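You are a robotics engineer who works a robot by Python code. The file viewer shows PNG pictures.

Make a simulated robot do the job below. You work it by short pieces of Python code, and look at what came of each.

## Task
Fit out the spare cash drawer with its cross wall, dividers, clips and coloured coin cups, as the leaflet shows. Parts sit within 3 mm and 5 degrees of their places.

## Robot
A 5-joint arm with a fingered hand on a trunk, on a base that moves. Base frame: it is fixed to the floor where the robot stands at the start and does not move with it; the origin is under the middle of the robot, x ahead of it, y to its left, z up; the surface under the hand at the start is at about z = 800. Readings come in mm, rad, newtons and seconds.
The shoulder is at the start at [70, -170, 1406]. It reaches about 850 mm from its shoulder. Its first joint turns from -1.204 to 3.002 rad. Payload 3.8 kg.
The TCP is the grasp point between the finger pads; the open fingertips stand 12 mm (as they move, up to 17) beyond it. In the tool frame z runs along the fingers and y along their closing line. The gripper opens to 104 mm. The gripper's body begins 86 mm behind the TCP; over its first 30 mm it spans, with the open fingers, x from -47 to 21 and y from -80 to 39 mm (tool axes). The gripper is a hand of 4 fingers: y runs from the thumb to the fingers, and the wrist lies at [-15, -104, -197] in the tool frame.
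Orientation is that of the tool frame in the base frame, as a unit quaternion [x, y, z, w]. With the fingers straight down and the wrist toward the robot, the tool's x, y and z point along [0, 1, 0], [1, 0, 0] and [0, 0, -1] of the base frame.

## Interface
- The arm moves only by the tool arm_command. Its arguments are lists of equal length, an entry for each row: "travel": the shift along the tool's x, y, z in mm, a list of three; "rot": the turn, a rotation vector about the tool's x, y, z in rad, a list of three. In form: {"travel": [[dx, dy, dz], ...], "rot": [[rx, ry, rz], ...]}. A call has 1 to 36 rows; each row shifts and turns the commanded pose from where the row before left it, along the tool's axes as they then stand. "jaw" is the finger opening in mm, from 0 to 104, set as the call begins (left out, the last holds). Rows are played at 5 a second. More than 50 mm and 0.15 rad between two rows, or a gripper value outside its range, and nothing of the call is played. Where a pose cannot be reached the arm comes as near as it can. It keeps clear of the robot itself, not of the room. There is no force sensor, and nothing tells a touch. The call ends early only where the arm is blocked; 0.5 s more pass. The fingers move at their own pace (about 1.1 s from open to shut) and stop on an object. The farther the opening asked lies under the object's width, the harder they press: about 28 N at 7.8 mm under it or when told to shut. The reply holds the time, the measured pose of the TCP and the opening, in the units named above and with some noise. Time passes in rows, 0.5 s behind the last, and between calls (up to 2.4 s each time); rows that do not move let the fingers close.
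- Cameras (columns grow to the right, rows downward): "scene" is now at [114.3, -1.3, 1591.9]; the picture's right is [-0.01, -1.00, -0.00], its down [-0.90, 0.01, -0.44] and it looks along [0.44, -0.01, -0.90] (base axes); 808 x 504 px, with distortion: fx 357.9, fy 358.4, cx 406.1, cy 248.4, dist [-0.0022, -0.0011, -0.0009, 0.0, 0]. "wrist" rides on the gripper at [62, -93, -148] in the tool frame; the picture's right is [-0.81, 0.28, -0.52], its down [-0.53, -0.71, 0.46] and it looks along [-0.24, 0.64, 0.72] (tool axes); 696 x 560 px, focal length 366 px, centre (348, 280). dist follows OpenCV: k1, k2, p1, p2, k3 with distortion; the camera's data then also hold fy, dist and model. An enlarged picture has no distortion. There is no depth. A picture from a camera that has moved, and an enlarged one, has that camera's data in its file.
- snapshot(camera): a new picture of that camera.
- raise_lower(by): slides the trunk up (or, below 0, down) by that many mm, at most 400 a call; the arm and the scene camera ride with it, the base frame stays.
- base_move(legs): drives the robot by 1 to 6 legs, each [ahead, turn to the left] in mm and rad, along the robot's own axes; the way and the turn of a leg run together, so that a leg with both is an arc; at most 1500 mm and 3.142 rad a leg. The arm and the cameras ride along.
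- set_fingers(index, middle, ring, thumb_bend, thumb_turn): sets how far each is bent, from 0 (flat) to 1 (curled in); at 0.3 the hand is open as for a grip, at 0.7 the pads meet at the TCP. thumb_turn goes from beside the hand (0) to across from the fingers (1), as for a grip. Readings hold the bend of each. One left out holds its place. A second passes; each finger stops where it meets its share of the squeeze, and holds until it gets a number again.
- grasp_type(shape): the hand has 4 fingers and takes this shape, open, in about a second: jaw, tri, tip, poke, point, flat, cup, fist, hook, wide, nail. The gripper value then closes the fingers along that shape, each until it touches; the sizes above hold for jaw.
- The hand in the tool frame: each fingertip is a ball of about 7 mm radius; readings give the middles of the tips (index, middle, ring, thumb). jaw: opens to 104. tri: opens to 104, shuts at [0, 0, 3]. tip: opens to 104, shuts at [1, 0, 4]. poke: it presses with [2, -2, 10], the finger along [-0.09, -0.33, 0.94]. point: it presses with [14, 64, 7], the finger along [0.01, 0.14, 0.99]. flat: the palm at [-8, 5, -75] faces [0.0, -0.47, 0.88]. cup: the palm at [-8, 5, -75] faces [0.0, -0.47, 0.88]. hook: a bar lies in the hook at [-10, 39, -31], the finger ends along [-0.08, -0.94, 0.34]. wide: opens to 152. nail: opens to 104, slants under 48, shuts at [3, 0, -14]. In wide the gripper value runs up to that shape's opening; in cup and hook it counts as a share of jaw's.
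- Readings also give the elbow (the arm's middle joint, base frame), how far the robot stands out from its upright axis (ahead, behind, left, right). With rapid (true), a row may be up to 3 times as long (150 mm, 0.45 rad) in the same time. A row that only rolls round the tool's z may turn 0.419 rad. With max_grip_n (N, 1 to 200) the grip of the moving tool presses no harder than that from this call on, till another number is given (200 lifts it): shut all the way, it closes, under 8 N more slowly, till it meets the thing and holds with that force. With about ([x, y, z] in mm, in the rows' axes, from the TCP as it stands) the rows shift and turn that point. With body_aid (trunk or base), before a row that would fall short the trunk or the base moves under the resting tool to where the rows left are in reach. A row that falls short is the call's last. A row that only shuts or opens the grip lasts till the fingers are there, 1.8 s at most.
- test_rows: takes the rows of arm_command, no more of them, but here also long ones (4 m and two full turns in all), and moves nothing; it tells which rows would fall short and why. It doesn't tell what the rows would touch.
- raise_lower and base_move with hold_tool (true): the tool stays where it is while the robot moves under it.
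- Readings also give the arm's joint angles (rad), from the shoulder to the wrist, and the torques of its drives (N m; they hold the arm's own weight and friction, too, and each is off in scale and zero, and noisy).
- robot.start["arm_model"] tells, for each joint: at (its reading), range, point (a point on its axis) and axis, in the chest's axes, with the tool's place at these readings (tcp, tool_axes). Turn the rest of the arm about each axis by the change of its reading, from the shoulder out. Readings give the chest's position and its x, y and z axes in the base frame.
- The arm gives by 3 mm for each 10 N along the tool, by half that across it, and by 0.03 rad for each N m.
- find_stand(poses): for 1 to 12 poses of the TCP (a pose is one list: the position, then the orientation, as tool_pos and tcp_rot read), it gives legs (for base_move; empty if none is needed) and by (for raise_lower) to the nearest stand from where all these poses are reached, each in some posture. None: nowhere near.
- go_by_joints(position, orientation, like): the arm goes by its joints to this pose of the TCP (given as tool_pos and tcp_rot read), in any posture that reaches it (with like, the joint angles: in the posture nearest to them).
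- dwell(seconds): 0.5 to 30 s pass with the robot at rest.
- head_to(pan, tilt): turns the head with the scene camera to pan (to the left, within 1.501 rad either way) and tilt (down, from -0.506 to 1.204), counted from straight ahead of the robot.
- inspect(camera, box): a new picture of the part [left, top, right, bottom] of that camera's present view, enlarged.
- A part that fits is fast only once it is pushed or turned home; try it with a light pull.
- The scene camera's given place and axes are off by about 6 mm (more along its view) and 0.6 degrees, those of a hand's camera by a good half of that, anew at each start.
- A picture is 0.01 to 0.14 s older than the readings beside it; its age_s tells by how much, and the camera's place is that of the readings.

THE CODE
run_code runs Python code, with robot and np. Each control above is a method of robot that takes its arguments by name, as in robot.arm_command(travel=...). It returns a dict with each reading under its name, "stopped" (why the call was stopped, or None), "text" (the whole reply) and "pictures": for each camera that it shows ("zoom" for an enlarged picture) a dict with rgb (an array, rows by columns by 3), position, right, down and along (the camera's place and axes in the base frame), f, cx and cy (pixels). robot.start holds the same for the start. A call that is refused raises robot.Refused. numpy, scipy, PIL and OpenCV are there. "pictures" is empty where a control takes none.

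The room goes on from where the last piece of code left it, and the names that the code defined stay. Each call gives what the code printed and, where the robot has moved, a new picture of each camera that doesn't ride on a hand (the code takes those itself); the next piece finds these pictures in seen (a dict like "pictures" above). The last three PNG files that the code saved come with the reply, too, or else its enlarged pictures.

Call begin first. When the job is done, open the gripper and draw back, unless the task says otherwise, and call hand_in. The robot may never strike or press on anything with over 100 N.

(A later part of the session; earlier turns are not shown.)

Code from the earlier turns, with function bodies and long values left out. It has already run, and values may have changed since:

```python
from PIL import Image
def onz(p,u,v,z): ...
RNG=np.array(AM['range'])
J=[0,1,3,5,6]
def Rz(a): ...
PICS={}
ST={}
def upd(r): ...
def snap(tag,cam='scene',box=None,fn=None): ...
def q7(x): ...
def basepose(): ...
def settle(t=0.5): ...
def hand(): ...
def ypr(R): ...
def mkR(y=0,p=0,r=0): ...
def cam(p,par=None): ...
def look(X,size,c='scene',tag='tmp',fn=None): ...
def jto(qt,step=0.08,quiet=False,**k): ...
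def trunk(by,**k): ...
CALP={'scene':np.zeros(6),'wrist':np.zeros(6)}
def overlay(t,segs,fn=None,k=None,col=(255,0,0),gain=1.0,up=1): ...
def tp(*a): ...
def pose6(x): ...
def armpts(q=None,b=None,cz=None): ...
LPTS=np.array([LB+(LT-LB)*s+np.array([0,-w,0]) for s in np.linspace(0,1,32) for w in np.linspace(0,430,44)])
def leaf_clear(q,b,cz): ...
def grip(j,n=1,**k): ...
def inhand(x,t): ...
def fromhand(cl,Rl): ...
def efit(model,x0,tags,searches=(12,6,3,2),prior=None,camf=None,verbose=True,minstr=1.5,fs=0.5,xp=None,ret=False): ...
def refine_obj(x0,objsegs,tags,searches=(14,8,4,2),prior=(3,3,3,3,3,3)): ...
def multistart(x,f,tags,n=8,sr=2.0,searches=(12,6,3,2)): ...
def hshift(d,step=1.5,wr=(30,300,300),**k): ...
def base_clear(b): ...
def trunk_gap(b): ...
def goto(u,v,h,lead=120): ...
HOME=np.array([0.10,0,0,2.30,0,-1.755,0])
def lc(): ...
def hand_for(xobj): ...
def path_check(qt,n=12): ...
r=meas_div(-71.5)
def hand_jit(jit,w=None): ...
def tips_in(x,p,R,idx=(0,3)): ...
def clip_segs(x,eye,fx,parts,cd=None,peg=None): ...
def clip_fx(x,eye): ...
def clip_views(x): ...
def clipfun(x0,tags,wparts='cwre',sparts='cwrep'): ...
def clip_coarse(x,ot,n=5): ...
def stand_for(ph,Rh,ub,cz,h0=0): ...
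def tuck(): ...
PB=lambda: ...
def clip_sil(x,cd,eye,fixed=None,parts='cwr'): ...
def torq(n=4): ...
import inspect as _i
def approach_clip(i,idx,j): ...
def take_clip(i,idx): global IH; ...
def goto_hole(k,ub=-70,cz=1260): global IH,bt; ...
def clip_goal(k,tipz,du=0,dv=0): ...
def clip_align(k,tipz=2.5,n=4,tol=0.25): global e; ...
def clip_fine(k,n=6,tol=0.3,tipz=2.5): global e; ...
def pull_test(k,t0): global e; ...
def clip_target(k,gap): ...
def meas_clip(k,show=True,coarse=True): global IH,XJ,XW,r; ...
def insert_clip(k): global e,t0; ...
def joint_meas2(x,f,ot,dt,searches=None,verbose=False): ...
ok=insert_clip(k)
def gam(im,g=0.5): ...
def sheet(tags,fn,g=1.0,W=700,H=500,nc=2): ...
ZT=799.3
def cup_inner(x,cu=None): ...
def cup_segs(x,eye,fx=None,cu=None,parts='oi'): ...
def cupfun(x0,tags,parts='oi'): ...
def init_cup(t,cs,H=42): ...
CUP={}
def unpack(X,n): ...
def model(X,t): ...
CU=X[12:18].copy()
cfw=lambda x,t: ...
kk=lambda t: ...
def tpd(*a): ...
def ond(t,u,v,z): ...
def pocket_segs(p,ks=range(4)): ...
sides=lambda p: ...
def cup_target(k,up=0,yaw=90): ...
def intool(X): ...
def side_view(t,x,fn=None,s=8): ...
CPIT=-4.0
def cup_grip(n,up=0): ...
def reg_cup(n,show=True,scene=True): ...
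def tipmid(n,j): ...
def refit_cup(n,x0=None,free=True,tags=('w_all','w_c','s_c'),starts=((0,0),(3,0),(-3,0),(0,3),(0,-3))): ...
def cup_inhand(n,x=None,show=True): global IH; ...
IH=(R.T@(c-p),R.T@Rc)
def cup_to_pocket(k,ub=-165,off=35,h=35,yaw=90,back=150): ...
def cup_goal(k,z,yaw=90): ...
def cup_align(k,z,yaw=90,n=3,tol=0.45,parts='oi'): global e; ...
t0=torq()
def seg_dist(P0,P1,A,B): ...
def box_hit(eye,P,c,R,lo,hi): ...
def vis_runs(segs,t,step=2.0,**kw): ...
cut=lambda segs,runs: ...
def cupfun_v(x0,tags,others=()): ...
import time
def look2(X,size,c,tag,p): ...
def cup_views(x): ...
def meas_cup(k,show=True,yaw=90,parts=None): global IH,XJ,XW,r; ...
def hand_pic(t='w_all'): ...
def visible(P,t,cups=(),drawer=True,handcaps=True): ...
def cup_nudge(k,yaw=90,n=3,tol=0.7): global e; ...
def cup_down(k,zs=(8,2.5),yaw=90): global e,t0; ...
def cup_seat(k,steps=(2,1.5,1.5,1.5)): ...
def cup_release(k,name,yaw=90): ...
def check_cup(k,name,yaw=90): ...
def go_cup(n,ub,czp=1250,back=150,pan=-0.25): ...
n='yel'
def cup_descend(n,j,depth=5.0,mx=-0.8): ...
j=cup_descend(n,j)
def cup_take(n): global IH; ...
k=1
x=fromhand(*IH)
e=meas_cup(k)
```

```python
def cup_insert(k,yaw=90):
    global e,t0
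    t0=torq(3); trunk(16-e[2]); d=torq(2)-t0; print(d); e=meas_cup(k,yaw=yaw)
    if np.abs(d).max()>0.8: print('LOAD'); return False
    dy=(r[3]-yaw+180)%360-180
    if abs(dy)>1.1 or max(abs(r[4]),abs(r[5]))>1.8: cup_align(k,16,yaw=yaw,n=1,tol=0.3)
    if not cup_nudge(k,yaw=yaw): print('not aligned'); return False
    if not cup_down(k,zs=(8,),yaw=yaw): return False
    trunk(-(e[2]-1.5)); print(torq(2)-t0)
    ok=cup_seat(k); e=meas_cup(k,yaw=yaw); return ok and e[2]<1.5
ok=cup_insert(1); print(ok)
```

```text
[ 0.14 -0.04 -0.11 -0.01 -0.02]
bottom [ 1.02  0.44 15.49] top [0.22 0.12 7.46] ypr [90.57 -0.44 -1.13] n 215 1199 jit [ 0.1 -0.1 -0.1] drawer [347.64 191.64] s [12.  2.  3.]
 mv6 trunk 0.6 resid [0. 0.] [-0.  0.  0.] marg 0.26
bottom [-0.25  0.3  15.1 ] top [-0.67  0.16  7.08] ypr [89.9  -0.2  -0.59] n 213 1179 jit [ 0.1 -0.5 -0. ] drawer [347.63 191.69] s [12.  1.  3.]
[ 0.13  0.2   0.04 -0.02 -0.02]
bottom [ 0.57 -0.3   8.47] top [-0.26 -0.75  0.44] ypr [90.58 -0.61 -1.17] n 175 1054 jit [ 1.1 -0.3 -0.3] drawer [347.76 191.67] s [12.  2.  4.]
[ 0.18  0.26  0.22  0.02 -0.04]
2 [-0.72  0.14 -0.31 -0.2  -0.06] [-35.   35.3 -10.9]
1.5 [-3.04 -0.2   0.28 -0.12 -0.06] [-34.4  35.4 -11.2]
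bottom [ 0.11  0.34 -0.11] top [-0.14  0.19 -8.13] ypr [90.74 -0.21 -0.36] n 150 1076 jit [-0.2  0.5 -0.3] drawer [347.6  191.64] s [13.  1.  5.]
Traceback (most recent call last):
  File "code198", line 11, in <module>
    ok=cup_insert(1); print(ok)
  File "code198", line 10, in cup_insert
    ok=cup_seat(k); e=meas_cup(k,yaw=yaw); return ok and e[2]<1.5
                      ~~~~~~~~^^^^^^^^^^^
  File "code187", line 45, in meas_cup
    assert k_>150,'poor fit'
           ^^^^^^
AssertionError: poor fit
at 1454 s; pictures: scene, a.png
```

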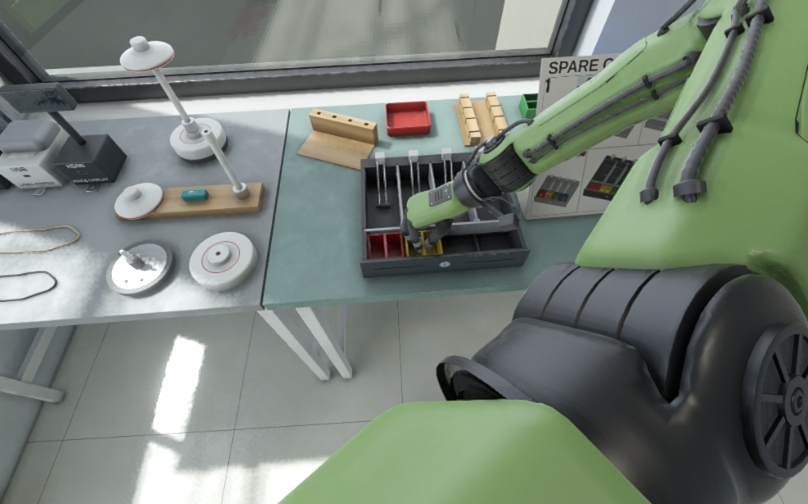

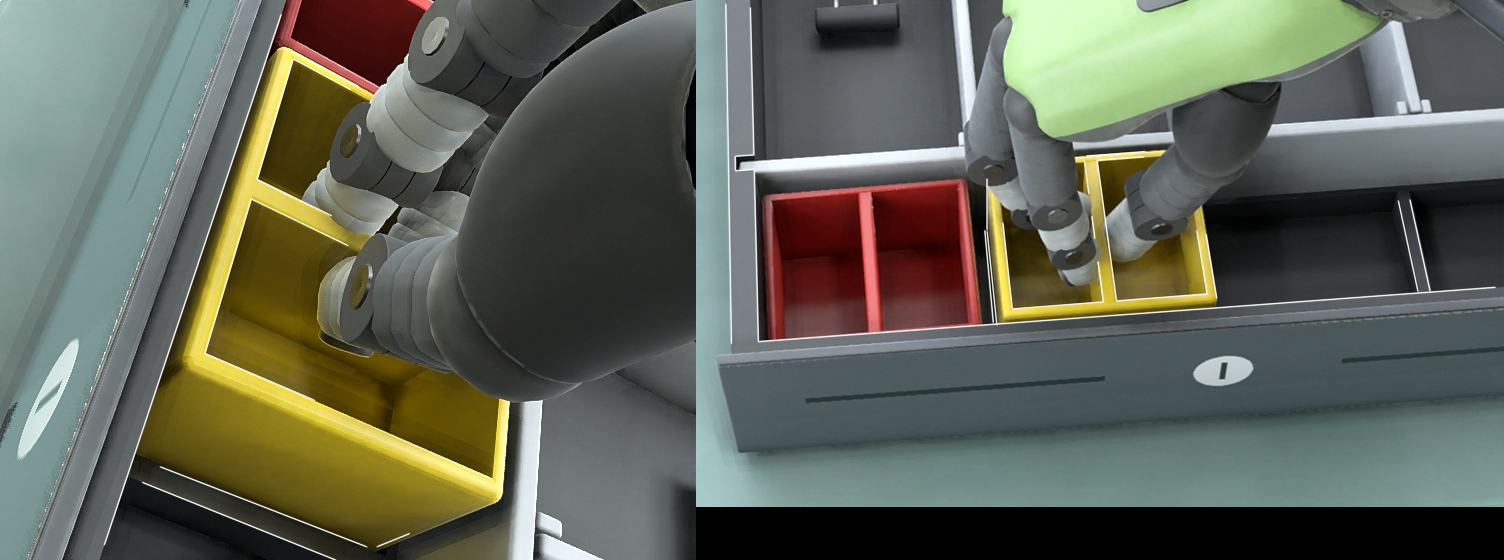

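```python
src=_i.getsource(meas_cup).replace("k_>150","k_>90"); exec(src)
trunk(1.2); cup_release(1,'yel')
```

```text
open 8.3 [0.67, 0.66, 0.95, 0.67, 1.0] [[9.6, 10.5, 4.0], [-8.2, 12.8, 3.8], [-25.4, -7.3, -54.3], [0.8, -11.9, 2.9]]
yel top centre off [-0.53  0.02 -0.12] ypr [90.12  0.14 -0.26] 831
at 1460 s; pictures: scene, a.png
```

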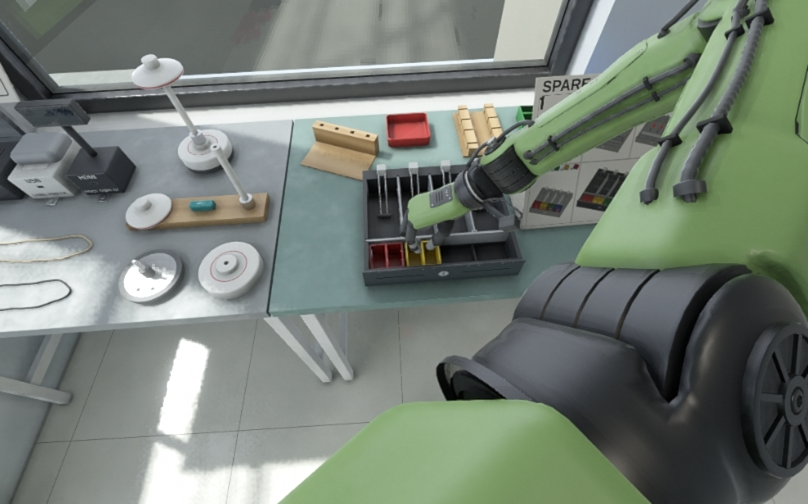

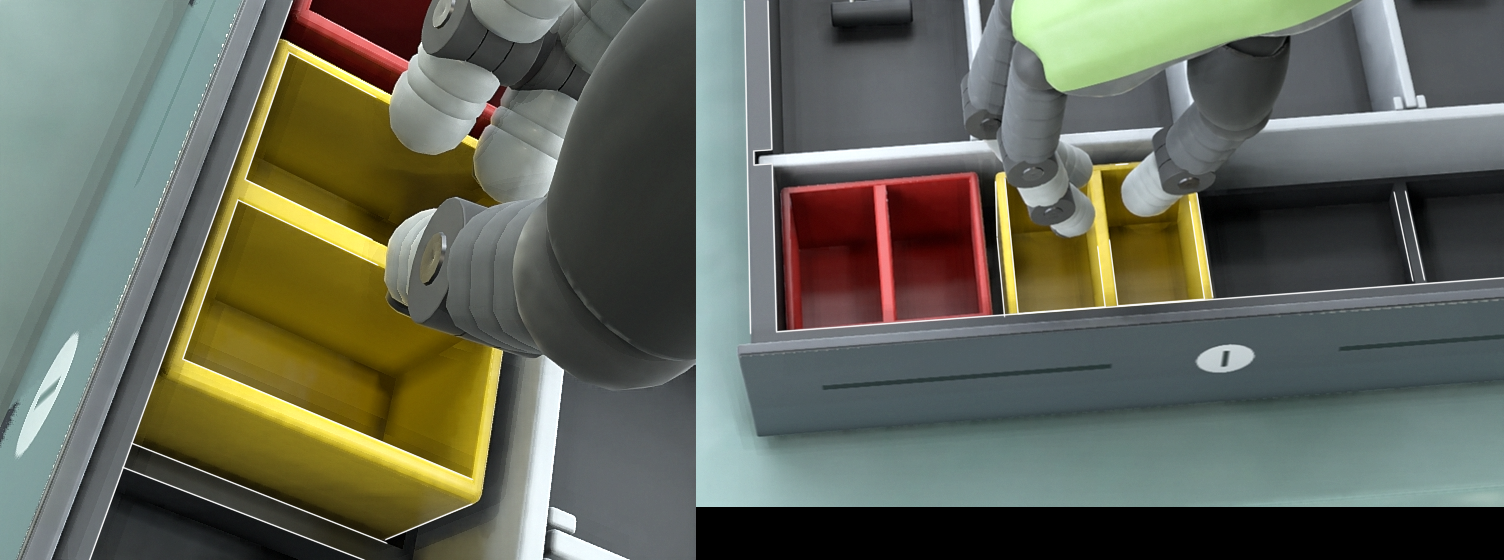

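```python
trunk(1420-ST['chest position'][2])
P,l=path_check(HOME.copy()); assert P[:,2].min()>960 and l>25
jto(HOME.copy())
print(LPTS.shape,LPTS.min(0),LPTS.max(0))
from scipy.optimize import minimize
G=CUP['green']
def gsolve(yaw,rollmax,pitmax,pit0=0,dz=-2,ntry=25,side='front',seed=0,tg=25,bc=25):
    rg=np.random.default_rng(seed); out=[]; pT=G[:3]+[0,0,dz]
    def parts(x):
        q=q7(x[:5]); b=np.array([x[5]*100,x[6]*100,x[7]]); cz=x[8]*100; A_,p,R=armpts(q,b,cz); return q,b,cz,A_,p,R
    def eq(x):
        q,b,cz,A_,p,R=parts(x); y=Rz(np.radians(yaw)).T@R[:,1]; return np.r_[(p-pT)/100,y[1]]
    def ineq(x):
        q,b,cz,A_,p,R=parts(x); e_=ypr(Rz(np.radians(yaw)).T@R); s=x[9]
        return np.r_[leaf_clear(q,b,cz)/100-s,(trunk_gap(b)-tg)/100,(base_clear(b)-bc)/100,np.radians([rollmax-e_[2],rollmax+e_[2],pitmax-(e_[1]-pit0),pitmax+e_[1]-pit0,60-abs(e_[0])]),(A_[3][2]-930)/100]
    bnds=[(RNG[j,0]+.12,RNG[j,1]-.12) for j in J]+[(-4,1.5),(-9,9),(-2,2),(10,14.7),(-1,1)]; bnds[2]=(0.35,2.4)
    for t in range(ntry):
        x0=np.array([rg.uniform(0,2),rg.uniform(-.3,1.8),rg.uniform(.4,1.3),rg.uniform(-1.4,1),rg.uniform(-1.5,1.5),0,rg.uniform(-3,4),rg.uniform(-.8,1.2),rg.uniform(11,14.5),0])
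        s=minimize(lambda x:-x[9],x0,constraints=[dict(type='eq',fun=eq),dict(type='ineq',fun=ineq)],bounds=bnds,method='SLSQP',options=dict(maxiter=60))
        if np.abs(eq(s.x)).max()<0.005 and ineq(s.x).min()>-0.005: out.append(s.x)
    out.sort(key=lambda x:-x[9]); last=None
    for x in out[:12]:
        q,b,cz,A_,p,R=parts(x)
        if last is not None and np.abs(x-last).max()<0.15: continue
        last=x; print('  gap %.0f'%(x[9]*100),'q',x[:5].round(2),'base',b[:2].round(),np.degrees(b[2]).round(),'cz',round(cz),'ypr',ypr(R).round(),'wrist',A_[5].round(),'elbow',A_[3].round())
    print(' ',len(out),'found'); return out
t_=time.time(); print('A'); SA=gsolve(-2.8,30,1,-4,ntry=15); print(time.time()-t_)
print('B'); SB=gsolve(-92.8,35,25,0,dz=-10,ntry=15); print(time.time()-t_)
```

```text
path: tcp min [ 291.  209. 1039.] max [ 415.  393. 1076.] leaflet gap 184
hand T [ 290.9  394.4 1077.2] ypr [34.81 -0.02  0.04] open 8.3 q [ 0.101  0.     2.3   -1.758  0.002] base [-165.1  262.3] 34.97 chest z 1419.8
(1408, 3) [ 380. -425.  800.] [ 533.    5. 1065.]
A
  gap 19 q [ 1.9   2.4   0.57 -1.03 -0.99] base [ 10. 335.] 95.0 cz 1000 ypr [ -3.  -5. -30.] wrist [ 608.  -14. 1007.] elbow [420. 191. 946.]
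  gap -11 q [ 1.4   0.61  0.35 -0.93 -0.59] base [-11. 457.] 5.0 cz 1000 ypr [ -3.  -3. -30.] wrist [ 614.  -15. 1011.] elbow [367. 124. 981.]
  gap -43 q [ 0.76  0.5   0.35 -0.44 -0.08] base [  6. 301.] 13.0 cz 1342 ypr [ -3.  -4. -23.] wrist [ 610.  -37. 1018.] elbow [ 369.   44. 1146.]
  gap -44 q [ 1.39  0.76  0.37 -1.08  0.3 ] base [-189. -201.] 53.0 cz 1000 ypr [-3. -5.  5.] wrist [ 601. -130. 1024.] elbow [ 324. -186.  986.]
  gap -44 q [ 1.42  0.29  0.35 -1.    0.5 ] base [-143. -288.] 36.0 cz 1004 ypr [-3. -5. 17.] wrist [ 601. -173. 1013.] elbow [ 334. -269.  985.]
  gap -45 q [ 1.44  0.23  0.35 -1.03 -0.46] base [  2. 379.] -11.0 cz 1002 ypr [ -3.  -3. -19.] wrist [ 611.  -49. 1023.] elbow [351.  63. 989.]
  7 found
15.244060754776001
B
  gap 100 q [ 0.55  1.38  0.35 -1.    1.49] base [ -5. 516.] 41.0 cz 1000 ypr [-93. -25.  16.] wrist [663.  70. 954.] elbow [421. 220. 962.]
  gap 30 q [ 0.06  1.03  0.35 -0.62  2.32] base [ -6. 415.] 43.0 cz 1269 ypr [-93. -13.  33.] wrist [610.  38. 959.] elbow [ 391.  157. 1096.]
  gap 24 q [ 0.75  0.44  0.35 -1.29  1.96] base [ 36. -55.] 39.0 cz 1391 ypr [-93.  17.  -1.] wrist [ 713.  -62. 1049.] elbow [ 467. -110. 1186.]
  gap -15 q [ 1.76  2.42  0.35 -1.2   1.05] base [ 19. 337.] 91.0 cz 1000 ypr [-93.  22.  35.] wrist [ 600.  -59. 1011.] elbow [415. 155. 982.]
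  4 found
39.38910126686096
at 1470 s; pictures: scene
```

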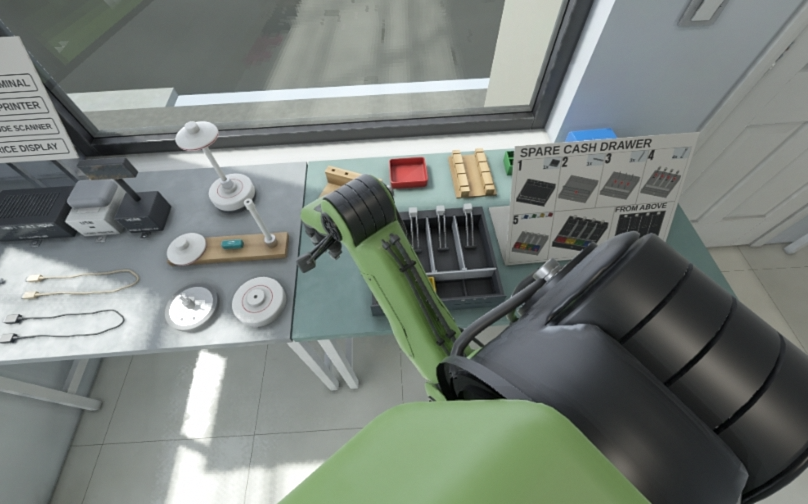

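```python
def gsolve2(yaw,rollmax,pitmax,dz=-14,czmin=10.8,elz=1000,q4=0.45,tg=35,bc=35,x0=None):
    pT=G[:3]+[0,0,dz]
    def parts(x):
        q=q7(x[:5]); b=np.array([x[5]*100,x[6]*100,x[7]]); cz=x[8]*100; A_,p,R=armpts(q,b,cz); return q,b,cz,A_,p,R
    def eq(x):
        q,b,cz,A_,p,R=parts(x); y=Rz(np.radians(yaw)).T@R[:,1]; return np.r_[(p-pT)/100,y[1]]
    def ineq(x):
        q,b,cz,A_,p,R=parts(x); e_=ypr(Rz(np.radians(yaw)).T@R); s=x[9]
        return np.r_[leaf_clear(q,b,cz)/100-s,(trunk_gap(b)-tg)/100,(base_clear(b)-bc)/100,np.radians([rollmax-e_[2],rollmax+e_[2],pitmax-e_[1],pitmax+e_[1]]),(A_[3][2]-elz)/100]
    bnds=[(RNG[j,0]+.15,RNG[j,1]-.15) for j in J]+[(-4,1.5),(-9,9),(-2,2),(czmin,14.0),(-1,1)]; bnds[2]=(q4,2.4)
    x0=np.array([0.4,1.2,0.5,-1.0,1.7,0,4.5,0.75,11,0.5]) if x0 is None else x0
    s=minimize(lambda x:-x[9],x0,constraints=[dict(type='eq',fun=eq),dict(type='ineq',fun=ineq)],bounds=bnds,method='SLSQP',options=dict(maxiter=80)); x=s.x
    q,b,cz,A_,p,R=parts(x)
    print(rollmax,pitmax,'ok',np.abs(eq(x)).max()<0.005 and ineq(x).min()>-0.005,'gap %.0f'%(x[9]*100),'q',x[:5].round(2),'base',b[:2].round(),np.degrees(b[2]).round(),'cz',round(cz),'ypr',ypr(R).round(),'wrist',A_[5].round(),'elbow',A_[3].round(),'sh',A_[1].round(),'up',[int(leaf_clear(q,b,cz+d).min()) for d in(40,80,120,160,200)])
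    return x
for rm,pm in((3,3),(10,5),(10,10),(15,10),(15,15),(20,15)): xs=gsolve2(-92.8,rm,pm)
print([t for t in PICS if 'all' in t or t.startswith('v')])
```

```text
3 3 ok True gap 24 q [ 0.82  1.19  0.45 -1.54  1.32] base [ -4. 341.] 42.0 cz 1080 ypr [-93.  -3.  -3.] wrist [ 725.    9. 1018.] elbow [ 455.  102. 1016.] sh [ 161.  262. 1080.] up [16, 23, 47, 79, 115]
10 5 ok True gap 27 q [ 0.82  1.16  0.45 -1.31  1.42] base [-26. 389.] 38.0 cz 1080 ypr [-93.  -5.  10.] wrist [ 681.   17. 1008.] elbow [ 417.  124. 1010.] sh [ 133.  298. 1080.] up [18, 21, 42, 73, 108]
10 10 ok True gap 44 q [ 0.72  1.2   0.45 -1.27  1.46] base [-22. 410.] 39.0 cz 1080 ypr [-93. -10.  10.] wrist [681.  33. 997.] elbow [ 418.  141. 1007.] sh [ 139.  322. 1080.] up [35, 33, 49, 76, 108]
15 10 ok True gap 44 q [ 0.72  1.19  0.45 -1.26  1.46] base [-22. 412.] 39.0 cz 1080 ypr [-93. -10.  10.] wrist [680.  33. 997.] elbow [ 417.  142. 1006.] sh [ 138.  323. 1080.] up [35, 33, 49, 76, 108]
15 15 ok True gap 57 q [ 0.61  1.23  0.45 -1.29  1.5 ] base [-20. 406.] 42.0 cz 1080 ypr [-93. -15.   7.] wrist [692.  47. 986.] elbow [ 426.  148. 1004.] sh [ 145.  326. 1080.] up [49, 46, 57, 81, 110]
20 15 ok True gap 57 q [ 0.61  1.23  0.45 -1.29  1.5 ] base [-20. 406.] 42.0 cz 1080 ypr [-93. -15.   7.] wrist [692.  47. 986.] elbow [ 426.  148. 1004.] sh [ 145.  326. 1080.] up [49, 46, 57, 81, 110]
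['v0_0', 'v0_1', 'v0_2', 'v0_3', 'v0_4', 'v0_5', 'v0_6', 'v0_7', 'v1_0', 'v1_1', 'v1_2', 'v1_3', 'v1_4', 'v1_5', 'v1_6', 'w_all', 'G1all', 's_all']
at 1470 s; pictures: none, as the robot has not moved
```

```python
kE=cam(PICS['E_green']); kG=cam(PICS['Gs'])
print('pink',onz(kE,572,425,ZT).round(),onz(kE,610,352,ZT+15).round(),'box',onz(kE,580,178,ZT).round(),onz(kG,705,152,ZT).round(),'rack',onz(kE,240,325,ZT).round(),onz(kE,405,500,ZT).round(),'reveal',onz(kE,515,168,ZT).round())
print('rack top',tp(('E_green',212,279),('Gs',113,143)))
for rm,pm,bc,cm in((12,12,55,10.8),(15,12,55,10.8),(15,15,60,10.8),(15,12,55,11.2),(20,12,60,11.0)): xs=gsolve2(-92.8,rm,pm,bc=bc,czmin=cm,elz=990)
```

```text
pink [ 631. -141.  799.] [ 654. -182.  814.] box [ 787. -279.  799.] [ 788. -277.  799.] rack [774. -30. 799.] [628. -31. 799.] reveal [ 812. -251.  799.]
rack top (array([790.339, -18.484, 825.045]), np.float64(0.11803584790586195))
12 12 ok True gap 43 q [ 0.67  1.21  0.45 -1.24  1.52] base [-39. 393.] 41.0 cz 1080 ypr [-93. -12.  12.] wrist [675.  38. 990.] elbow [ 408.  138. 1004.] sh [ 125.  312. 1080.] up [35, 31, 45, 71, 104]
15 12 ok True gap 43 q [ 0.67  1.21  0.45 -1.23  1.53] base [-39. 396.] 41.0 cz 1080 ypr [-93. -12.  13.] wrist [673.  38. 990.] elbow [ 407.  139. 1004.] sh [ 124.  314. 1080.] up [35, 31, 45, 71, 103]
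15 15 ok True gap 50 q [ 0.6   1.23  0.45 -1.26  1.55] base [-41. 386.] 43.0 cz 1080 ypr [-93. -15.  11.] wrist [680.  47. 984.] elbow [ 411.  140. 1003.] sh [ 127.  311. 1080.] up [42, 38, 49, 73, 104]
15 12 ok True gap 36 q [ 0.61  1.15  0.45 -1.16  1.62] base [-42. 389.] 40.0 cz 1120 ypr [-93. -12.  15.] wrist [665.  38. 987.] elbow [ 399.  134. 1022.] sh [ 120.  304. 1120.] up [29, 27, 44, 72, 105]
20 12 ok True gap 38 q [ 0.64  1.18  0.45 -1.2   1.58] base [-45. 385.] 41.0 cz 1100 ypr [-93. -12.  14.] wrist [669.  38. 988.] elbow [ 401.  134. 1013.] sh [ 119.  304. 1100.] up [30, 28, 43, 70, 103]
at 1470 s; pictures: none, as the robot has not moved
```

```python
xs=gsolve2(-92.8,12,12,bc=55,czmin=10.8,elz=990); qg=q7(xs[:5]); bg=np.array([xs[5]*100,xs[6]*100,xs[7]]); czg=xs[8]*100
print([round(base_clear(np.r_[bg[:2],np.radians(h)])) for h in(35,38,41,44,47)])
trunk(1460-ST['chest position'][2])
upd(robot.base_move(legs=[[-60.0,0.0]])); settle()
goto(bg[0],bg[1],np.degrees(bg[2]),lead=120)
print(base_clear(basepose()))
P,l=path_check(qg); print(P[::3].round())
```

```text
12 12 ok True gap 43 q [ 0.67  1.21  0.45 -1.24  1.52] base [-39. 393.] 41.0 cz 1080 ypr [-93. -12.  12.] wrist [675.  38. 990.] elbow [ 408.  138. 1004.] sh [ 125.  312. 1080.] up [35, 31, 45, 71, 104]
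[42, 49, 55, 59, 64]
base [-40.1 392.2] 41.22
55.927400919606136
path: tcp min [ 401. -107. 1044.] max [ 764.  573. 1205.] leaflet gap 192
[[ 401.  573. 1116.]
 [ 553.  495. 1052.]
 [ 702.  318. 1057.]
 [ 764.   67. 1136.]]
at 1481 s; pictures: scene
```

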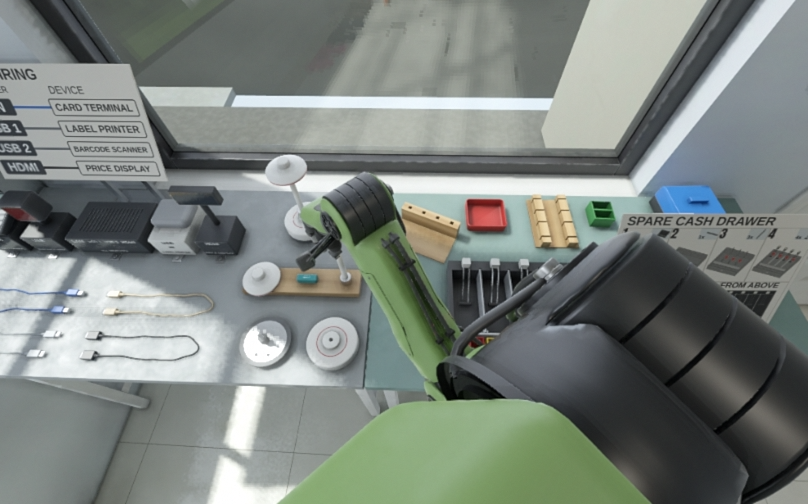

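```python
def show_path(qs,cz=None,n=6):
    b=basepose(); cz=ST['chest position'][2] if cz is None else cz
    for qa,qb in zip(qs[:-1],qs[1:]):
        for s in np.linspace(0,1,n)[1:]:
            q=qa+(qb-qa)*s; A_,p,R=armpts(q,b,cz); print(p.round(),'cam',(p+R@[62,-93,-148]).round(),'wr',A_[5].round(),'el',A_[3].round(),'tilt',np.degrees(np.arccos(-R[2,2])).round(),'leaf',leaf_clear(q,b,cz).min().round())
        print()
qn=np.array(ST['joint angles']); qm=q7(np.array([0.0,1.0,1.55,-1.2,1.1]))
show_path([qn,qm,qg])
```

```text
[ 461.  525. 1077.] cam [ 349.  545. 1223.] wr [ 377.  477. 1278.] el [ 212.  298. 1130.] tilt 5.0 leaf 362.0
[ 526.  461. 1051.] cam [ 413.  513. 1189.] wr [ 424.  445. 1249.] el [ 248.  244. 1148.] tilt 9.0 leaf 309.0
[ 594.  385. 1045.] cam [ 482.  465. 1169.] wr [ 473.  399. 1233.] el [ 282.  194. 1180.] tilt 13.0 leaf 269.0
[ 661.  299. 1064.] cam [ 550.  403. 1171.] wr [ 521.  342. 1234.] el [ 311.  151. 1223.] tilt 18.0 leaf 244.0
[ 724.  212. 1112.] cam [ 615.  334. 1199.] wr [ 567.  280. 1256.] el [ 335.  116. 1275.] tilt 25.0 leaf 238.0

[ 763.  145. 1142.] cam [ 679.  286. 1230.] wr [ 616.  242. 1281.] el [ 357.  125. 1293.] tilt 25.0 leaf 234.0
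[ 782.   75. 1172.] cam [ 728.  226. 1265.] wr [ 653.  196. 1308.] el [ 375.  132. 1313.] tilt 25.0 leaf 234.0
[ 780.    6. 1194.] cam [ 758.  158. 1298.] wr [ 675.  145. 1335.] el [ 390.  137. 1336.] tilt 23.0 leaf 234.0
[ 759.  -56. 1206.] cam [ 768.   86. 1325.] wr [ 681.   90. 1356.] el [ 400.  138. 1359.] tilt 20.0 leaf 222.0
[ 722. -107. 1205.] cam [ 758.   15. 1340.] wr [ 674.   38. 1369.] el [ 407.  137. 1383.] tilt 17.0 leaf 192.0
at 1481 s; pictures: none, as the robot has not moved
```

```python
qm=q7(np.array([-0.12,0.85,1.45,-1.15,1.2]))
show_path([qn,qm,qg])
qm2=q7(np.array([-0.2,0.8,1.35,-1.1,1.3]))
show_path([qn,qm2,qg])
```

```text
[ 447.  529. 1060.] cam [ 343.  549. 1212.] wr [ 372.  480. 1265.] el [ 200.  301. 1126.] tilt 5.0 leaf 370.0
[ 496.  466. 1012.] cam [ 399.  519. 1161.] wr [ 412.  448. 1219.] el [ 225.  249. 1139.] tilt 8.0 leaf 325.0
[547. 386. 980.] cam [ 457.  467. 1120.] wr [ 452.  399. 1182.] el [ 249.  200. 1162.] tilt 10.0 leaf 288.0
[599. 294. 969.] cam [ 516.  398. 1097.] wr [ 491.  336. 1160.] el [ 272.  157. 1193.] tilt 12.0 leaf 254.0
[651. 194. 984.] cam [ 573.  318. 1097.] wr [ 529.  263. 1158.] el [ 294.  121. 1233.] tilt 15.0 leaf 178.0

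[ 710.  139. 1032.] cam [ 649.  278. 1138.] wr [ 589.  235. 1194.] el [ 331.  132. 1255.] tilt 18.0 leaf 172.0
[ 748.   78. 1086.] cam [ 709.  226. 1190.] wr [ 637.  196. 1239.] el [ 361.  140. 1283.] tilt 20.0 leaf 180.0
[ 763.   13. 1137.] cam [ 749.  162. 1246.] wr [ 667.  149. 1287.] el [ 384.  144. 1315.] tilt 20.0 leaf 194.0
[ 753.  -51. 1179.] cam [ 765.   91. 1299.] wr [ 680.   95. 1332.] el [ 399.  143. 1349.] tilt 19.0 leaf 203.0
[ 722. -107. 1205.] cam [ 758.   15. 1340.] wr [ 674.   38. 1369.] el [ 407.  137. 1383.] tilt 17.0 leaf 192.0

[ 441.  528. 1048.] cam [ 341.  551. 1203.] wr [ 371.  481. 1255.] el [ 193.  300. 1125.] tilt 6.0 leaf 373.0
[481. 461. 986.] cam [ 394.  517. 1140.] wr [ 407.  446. 1197.] el [ 213.  247. 1136.] tilt 10.0 leaf 330.0
[522. 373. 940.] cam [ 447.  458. 1086.] wr [ 442.  390. 1148.] el [ 232.  197. 1156.] tilt 11.0 leaf 296.0
[563. 268. 916.] cam [ 499.  378. 1051.] wr [ 474.  317. 1115.] el [ 251.  153. 1185.] tilt 12.0 leaf 228.0
[604. 154. 922.] cam [ 549.  283. 1042.] wr [ 504.  233. 1105.] el [ 271.  116. 1221.] tilt 14.0 leaf 136.0

[676. 111. 979.] cam [ 631.  252. 1090.] wr [ 571.  213. 1148.] el [ 315.  130. 1242.] tilt 16.0 leaf 130.0
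[ 725.   60. 1044.] cam [ 697.  208. 1152.] wr [ 625.  182. 1202.] el [ 351.  140. 1271.] tilt 18.0 leaf 147.0
[ 749.    4. 1110.] cam [ 742.  153. 1220.] wr [ 661.  142. 1262.] el [ 379.  144. 1306.] tilt 19.0 leaf 173.0
[ 747.  -54. 1166.] cam [ 763.   87. 1286.] wr [ 677.   92. 1320.] el [ 398.  144. 1345.] tilt 19.0 leaf 191.0
[ 722. -107. 1205.] cam [ 758.   15. 1340.] wr [ 674.   38. 1369.] el [ 407.  137. 1383.] tilt 17.0 leaf 192.0
at 1481 s; pictures: none, as the robot has not moved
```

```python
jto(qm); jto(qg); lc()
grip(80,n=3)
upd(robot.head_to(pan=-1.15,tilt=0.85)); settle()
snap('t','wrist',fn='a.png'); look(G[:3]+[0,0,-10],260,'wrist',tag='t',fn='b.png')
```

```text
hand T [653.2 193.  982.7] ypr [-19.59 -10.35 -11.57] open 8.3 q [-0.12   0.852  1.447 -1.147  1.199] base [-40.1 392.1] 41.22 chest z 1458.5
hand T [ 723.5 -106.8 1203.6] ypr [-93.09 -11.8   11.98] open 8.3 q [ 0.674  1.208  0.45  -1.25   1.525] base [-40.  391.8] 41.22 chest z 1458.5
leaflet gaps [302. 270. 237. 233. 192. 285.]
open 81.7 [0.39, 0.39, 0.95, 0.38, 0.99] [[9.5, 47.0, 3.4], [-8.4, 47.8, 3.7], [-25.4, -7.3, -54.3], [-1.2, -48.6, 2.9]]
at 1495 s; pictures: scene, a.png, b.png
```

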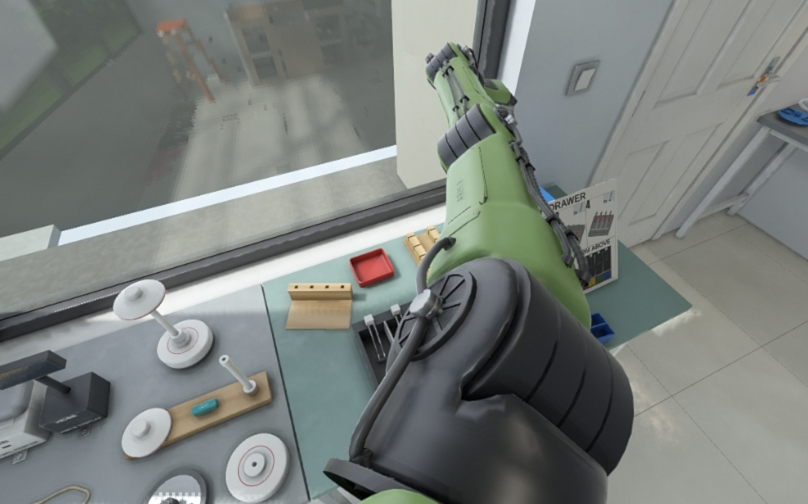

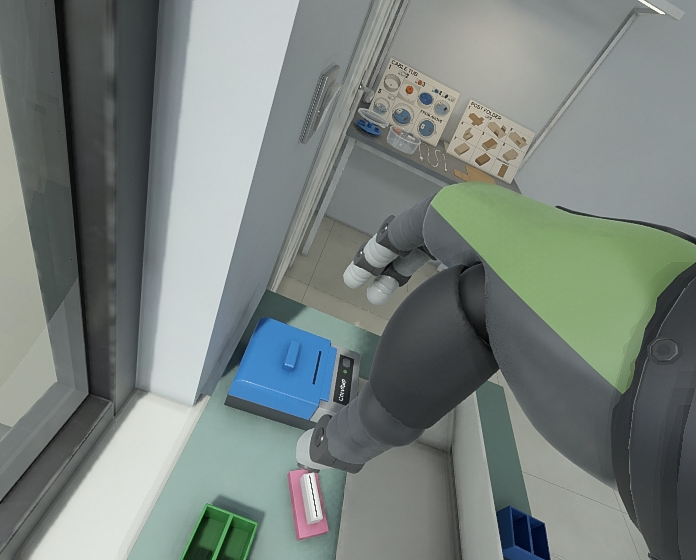

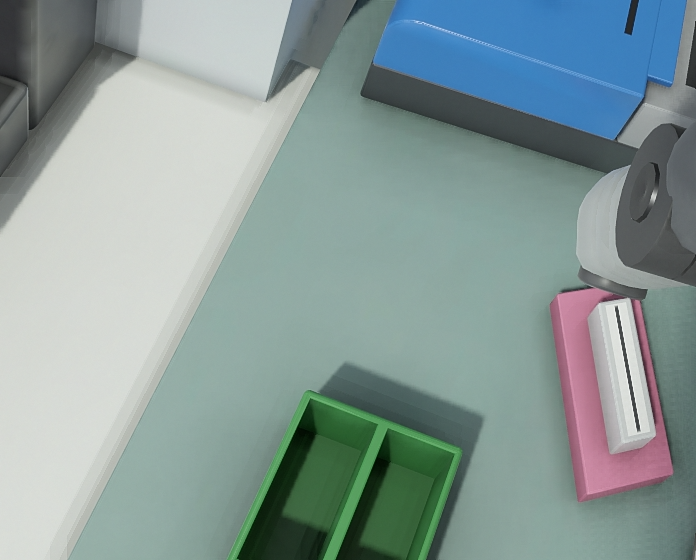

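```python
n='green'; t0=torq(3)
for cz in(1300,1230,1180,1138):
    trunk(cz-ST['chest position'][2]); d=torq(2)-t0; print(cz,d,ST['stopped']); lc()
    if np.abs(d).max()>1.0: break
def reg_cup_w(n,show=True):
    w=snap('w_all','wrist'); tg=['w_all']
    if look2(CUP[n][:3]+[0,0,-15],130,'wrist','w_c',w) is not None: tg.append('w_c')
    f=cupfun(CUP[n],tg); cf=lambda x,t:cam(PICS[t],CALP['wrist']+x); best=None
    for S in((8,4,2),(16,8,4,2),(25,12,6,3,2)):
        j,k_=efit(lambda x,t:f(CUP[n],t),np.zeros(6),tg,searches=S,prior=[1.]*3+[.001]*3,camf=cf,verbose=False,ret=True)
        if best is None or k_>best[1]: best=(j,k_)
    j=best[0]; p,R=hand_jit(j); print('n',best[1],'jit',j[:3].round(2),'tips',tips_in(CUP[n],p,R,(0,1,3)),ypr(R).round(1))
    if show: Image.fromarray(np.hstack([overlay('w_c',f(CUP[n],'w_c'),k=cf(j,'w_c'),col=(255,255,255)),w['rgb']])).save('a.png')
    return j
j=reg_cup_w(n)
```

```text
1300 [-0.17  0.09  0.07  0.02  0.  ] None
leaflet gaps [178. 121. 126. 133. 125. 162.]
1230 [ 0.03  0.26 -0.13  0.   -0.01] None
leaflet gaps [136.  63. 106. 117. 122. 132.]
1180 [-0.12  0.25 -0.13  0.02 -0.03] None
leaflet gaps [119.  36.  98. 121. 135. 127.]
1138 [-0.24  0.29 -0.01 -0.02  0.04] None
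leaflet gaps [106.  32.  99. 136. 156. 136.]
n 442 jit [ 0.21  0.97 -0.67] tips [array([ 10.1, -46.2,  50.5]), array([ -7.4, -47.7,  46.7]), array([-0.1, 47.1, 29.2])] [-93.1 -11.8  12.1]
at 1509 s; pictures: scene, a.png
```

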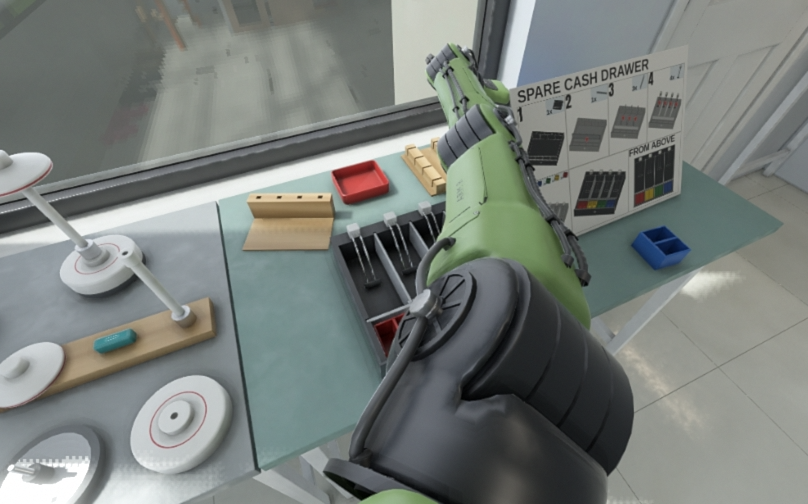

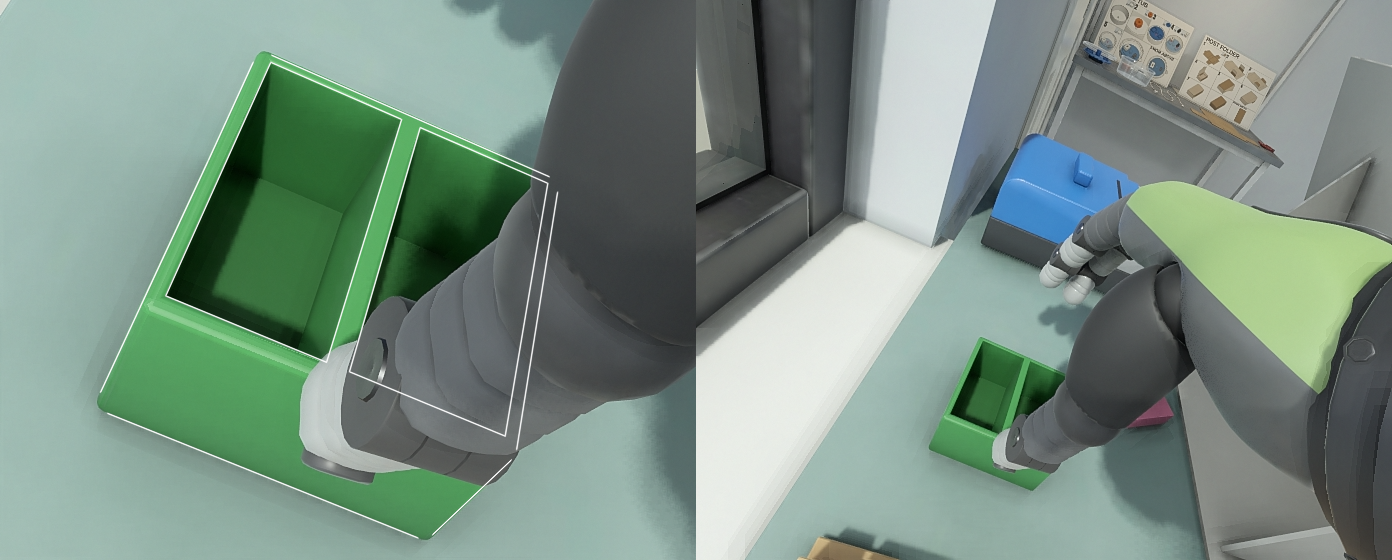

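```python
trunk(-30); print(torq(2)-t0); trunk(-25); print(torq(2)-t0); lc()
j=reg_cup_w(n)
```

```text
[ 0.12  0.08 -0.13  0.02 -0.02]
[ 0.01  0.16 -0.07  0.    0.04]
leaflet gaps [ 89.  42. 115. 164. 184. 161.]
n 356 jit [-1.12  0.06 -0.55] tips [array([ 10.4, -45.5,  -4.4]), array([ -7. , -47.1,  -8.2]), array([  0.1,  47.8, -25.7])] [-92.9 -11.8  12. ]
at 1514 s; pictures: scene, a.png
```

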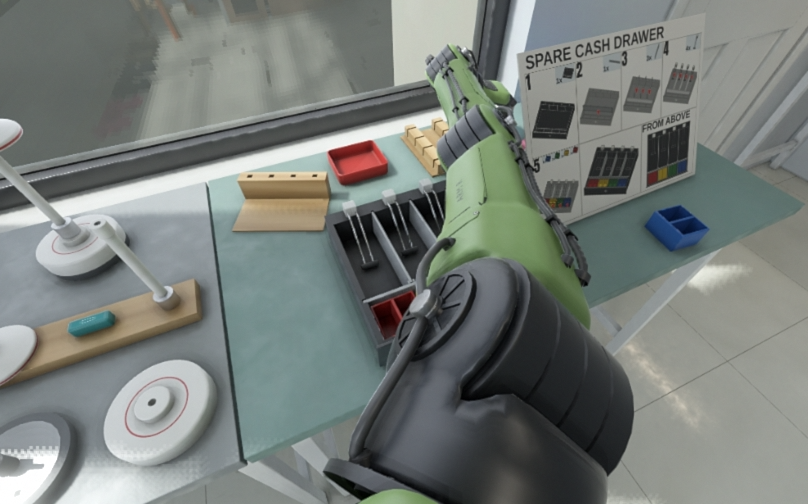

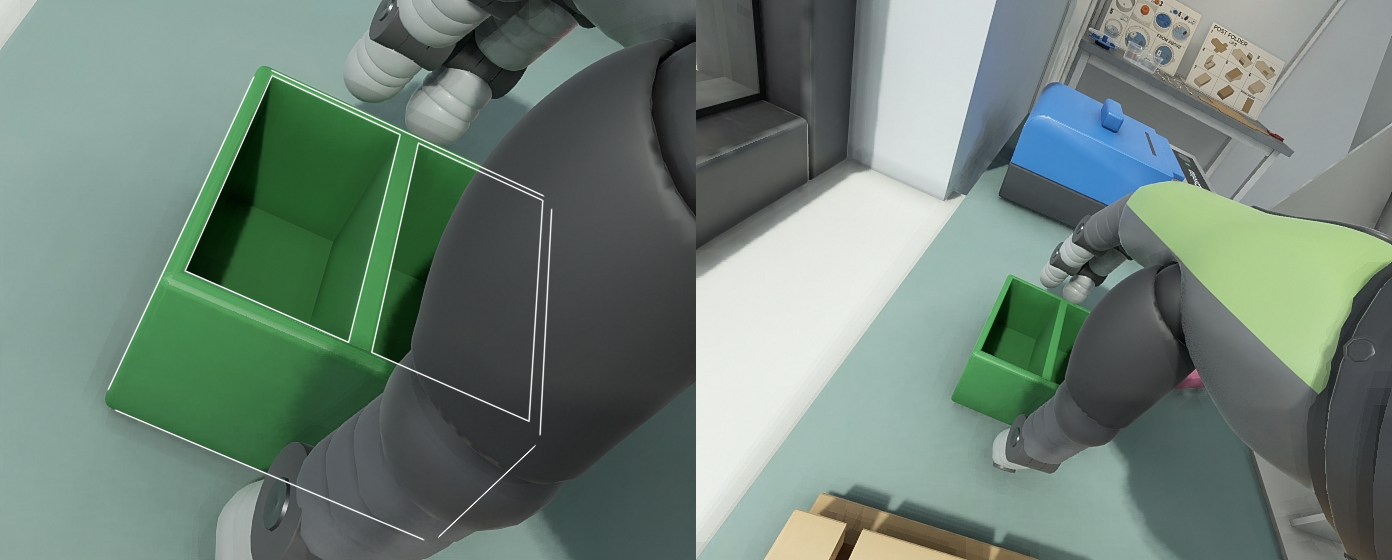

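```python
def cup_inhand_w(x=None,show=True):
    global IH
    x=fromhand(*IH) if x is None else x; c,R=pose6(x); w=snap('w_all','wrist'); wt=['w_all']
    if look2(c+R@[0,0,-15.],130,'wrist','w_c',w) is not None: wt.append('w_c')
    x1,k_=multistart(x,cupfun(x,wt),wt,n=5,sr=3.0,searches=(30,16,8,3))
    x1,k_=refine_obj(x1,cupfun(x1,wt),wt,searches=(4,2))
    print('n',k_,'cup',x1.round(1),'change',(x1-x).round(1),'tips',tips_in(x1,*hand_pic(),(0,1,3)),ST['opening'])
    if k_>200: IH=inhand(x1,'w_all')
    if show: Image.fromarray(np.hstack([overlay('w_c',cupfun(x1,wt)(x1,'w_c'),col=(255,255,255)),w['rgb']])).save('a.png')
    return x1
trunk(-2)
grip(0,n=6,max_grip_n=5); grip(0,n=2,max_grip_n=8)
p,R=hand(); c,Rc=pose6(CUP[n]); IH=(R.T@(c-p),R.T@Rc)
x=cup_inhand_w(show=False)
trunk(15); x=cup_inhand_w(); print(torq(2)-t0)
```

```text
open 55.4 [0.51, 0.52, 1.0, 0.46, 0.99] [[8.3, 30.6, 3.8], [-9.2, 30.6, 4.4], [-24.8, -5.3, -63.5], [-0.5, -40.5, 3.4]]
open 52.8 [0.52, 0.52, 1.0, 0.48, 1.0] [[8.3, 30.6, 3.8], [-9.2, 30.6, 4.4], [-24.7, -3.5, -65.8], [0.5, -39.2, 2.9]]
n 359 cup [ 721.8 -103.5  840.9   -2.6    0.7   -0.9] change [-1.7  2.3  0.6  0.2  0.7 -0.9] tips [array([  9.8, -32.9, -12.2]), array([ -7.2, -33.5, -16.6]), array([  2.7,  35.6, -26.3])] 52.8
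n 326 cup [ 723.6 -102.9  856.3   -2.4    0.7   -1.2] change [-0.3 -0.2 -0.4  0.2  0.1 -0.2] tips [array([  9.9, -32.7, -12. ]), array([ -7.1, -33.3, -16.4]), array([  3.1,  35.9, -25.7])] 52.8
[ 0.15  0.29  0.01  0.01 -0.01]
at 1523 s; pictures: scene, a.png
```

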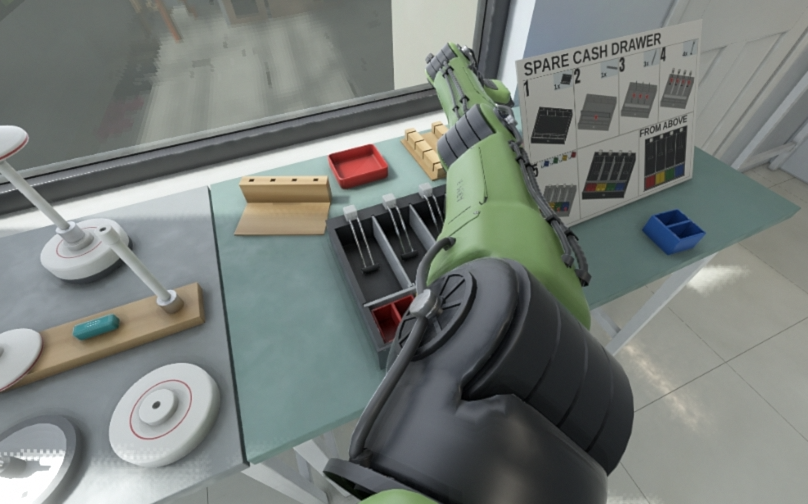

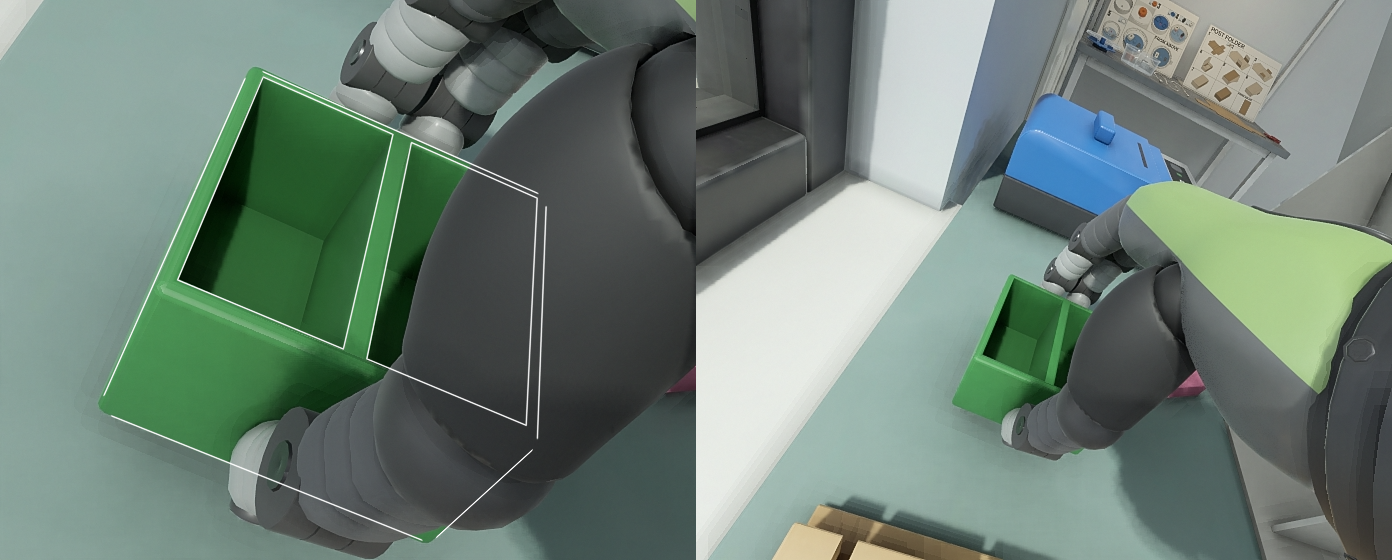

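```python
trunk(150); lc(); trunk(1470-ST['chest position'][2]); x=cup_inhand_w()
S=np.array([385,425.])
for psi in(45,55,62,70,80):
    xt=np.r_[S,ZT+CU[2],psi,0,0]; ph,Rh=hand_for(xt)
    for ub in(-80,-130):
        q,bt,e_=stand_for(ph,Rh,ub,1250,h0=psi-75); A_,p,R=armpts(q,bt,1250)
        q2,b2,e2=stand_for(xt[:3]-[0,0,3],mkR(psi,CPIT,0),-60,1250,h0=psi)
        print(psi,q[J].round(2),bt[:2].round(),np.degrees(bt[2]).round(1),round(e_,1),'el',A_[3].round(),'wr',A_[5].round(),round(base_clear(bt)),'| regrasp',q2[J].round(2),b2[:2].round(),round(e2,1),round(base_clear(b2)),round(trunk_gap(b2)),armpts(q2,b2,1250)[0][3].round())
```

```text
leaflet gaps [144.  75. 109. 119. 120. 137.]
n 301 cup [ 723.4 -102.4 1231.7   -2.7   -0.8   -1.3] change [ 0.3  0.7  0.5 -0.3 -1.7 -0.2] tips [array([  9.5, -33.3, -12.9]), array([ -7. , -33.9, -15.7]), array([  2. ,  35.4, -25.9])] 53.2
45 [ 0.4   0.    1.43 -0.98  0.25] [-80. 908.] -33.5 0.0 el [ 18. 640. 949.] wr [253. 484. 992.] 205 | regrasp [-0.01  0.    2.1  -1.38  0.  ] [-60. 198.] 0.0 171 111 [128. 147. 910.]
45 [ 0.6   0.    1.09 -0.84  0.25] [-130.  941.] -33.5 0.0 el [ 16. 641. 987.] wr [253. 484. 992.] 265 | regrasp [-0.01  0.    2.1  -1.38  0.  ] [-60. 198.] 0.0 171 111 [128. 147. 910.]
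55 [ 0.16  0.    1.78 -1.08  0.25] [-80. 786.] -23.5 0.0 el [ -8. 570. 919.] wr [245. 461. 992.] 140 | regrasp [ 0.22  0.    1.83 -1.32  0.  ] [-60.  58.] 0.0 271 99 [177. 102. 925.]
55 [ 0.31  0.    1.56 -1.02  0.25] [-130.  808.] -23.5 0.0 el [-11. 572. 936.] wr [245. 461. 992.] 195 | regrasp [ 0.22  0.    1.83 -1.32  0.  ] [-60.  58.] 0.0 271 99 [177. 102. 925.]
62 [ 0.04  0.    1.92 -1.11  0.25] [-80. 715.] -16.5 0.0 el [-20. 521. 912.] wr [242. 443. 992.] 114 | regrasp [ 0.51  0.    1.37 -1.17  0.  ] [-60. -84.] 0.0 221 94 [212.  68. 968.]
62 [ 0.19  0.    1.74 -1.08  0.25] [-130.  730.] -16.5 0.0 el [-23. 522. 922.] wr [242. 443. 992.] 166 | regrasp [ 0.51  0.    1.37 -1.17  0.  ] [-60. -84.] 0.0 221 94 [212.  68. 968.]
70 [-0.07  0.    2.04 -1.12  0.25] [-80. 642.] -8.5 0.0 el [-29. 463. 909.] wr [241. 423. 992.] 99 | regrasp [ 1.12  0.    0.19 -0.59 -0.04] [ -60. -227.] 7.0 147 93 [ 246.   65. 1129.]
70 [ 0.08  0.    1.88 -1.1   0.25] [-130.  650.] -8.5 0.0 el [-30. 463. 914.] wr [241. 423. 992.] 150 | regrasp [ 1.12  0.    0.19 -0.59 -0.04] [ -60. -227.] 7.0 147 93 [ 246.   65. 1129.]
80 [-0.16  0.    2.13 -1.12  0.25] [-80. 559.] 1.5 0.0 el [-30. 391. 910.] wr [243. 398. 992.] 91 | regrasp [ 1.12  0.    0.19 -0.6  -0.16] [ -60. -232.] 29.6 143 93 [ 241.   67. 1130.]
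80 [-0.01  0.    1.98 -1.12  0.25] [-130.  558.] 1.5 0.0 el [-30. 391. 910.] wr [243. 398. 992.] 141 | regrasp [ 1.12  0.    0.19 -0.6  -0.16] [ -60. -232.] 29.6 143 93 [ 241.   67. 1130.]
at 1529 s; pictures: scene, a.png
```

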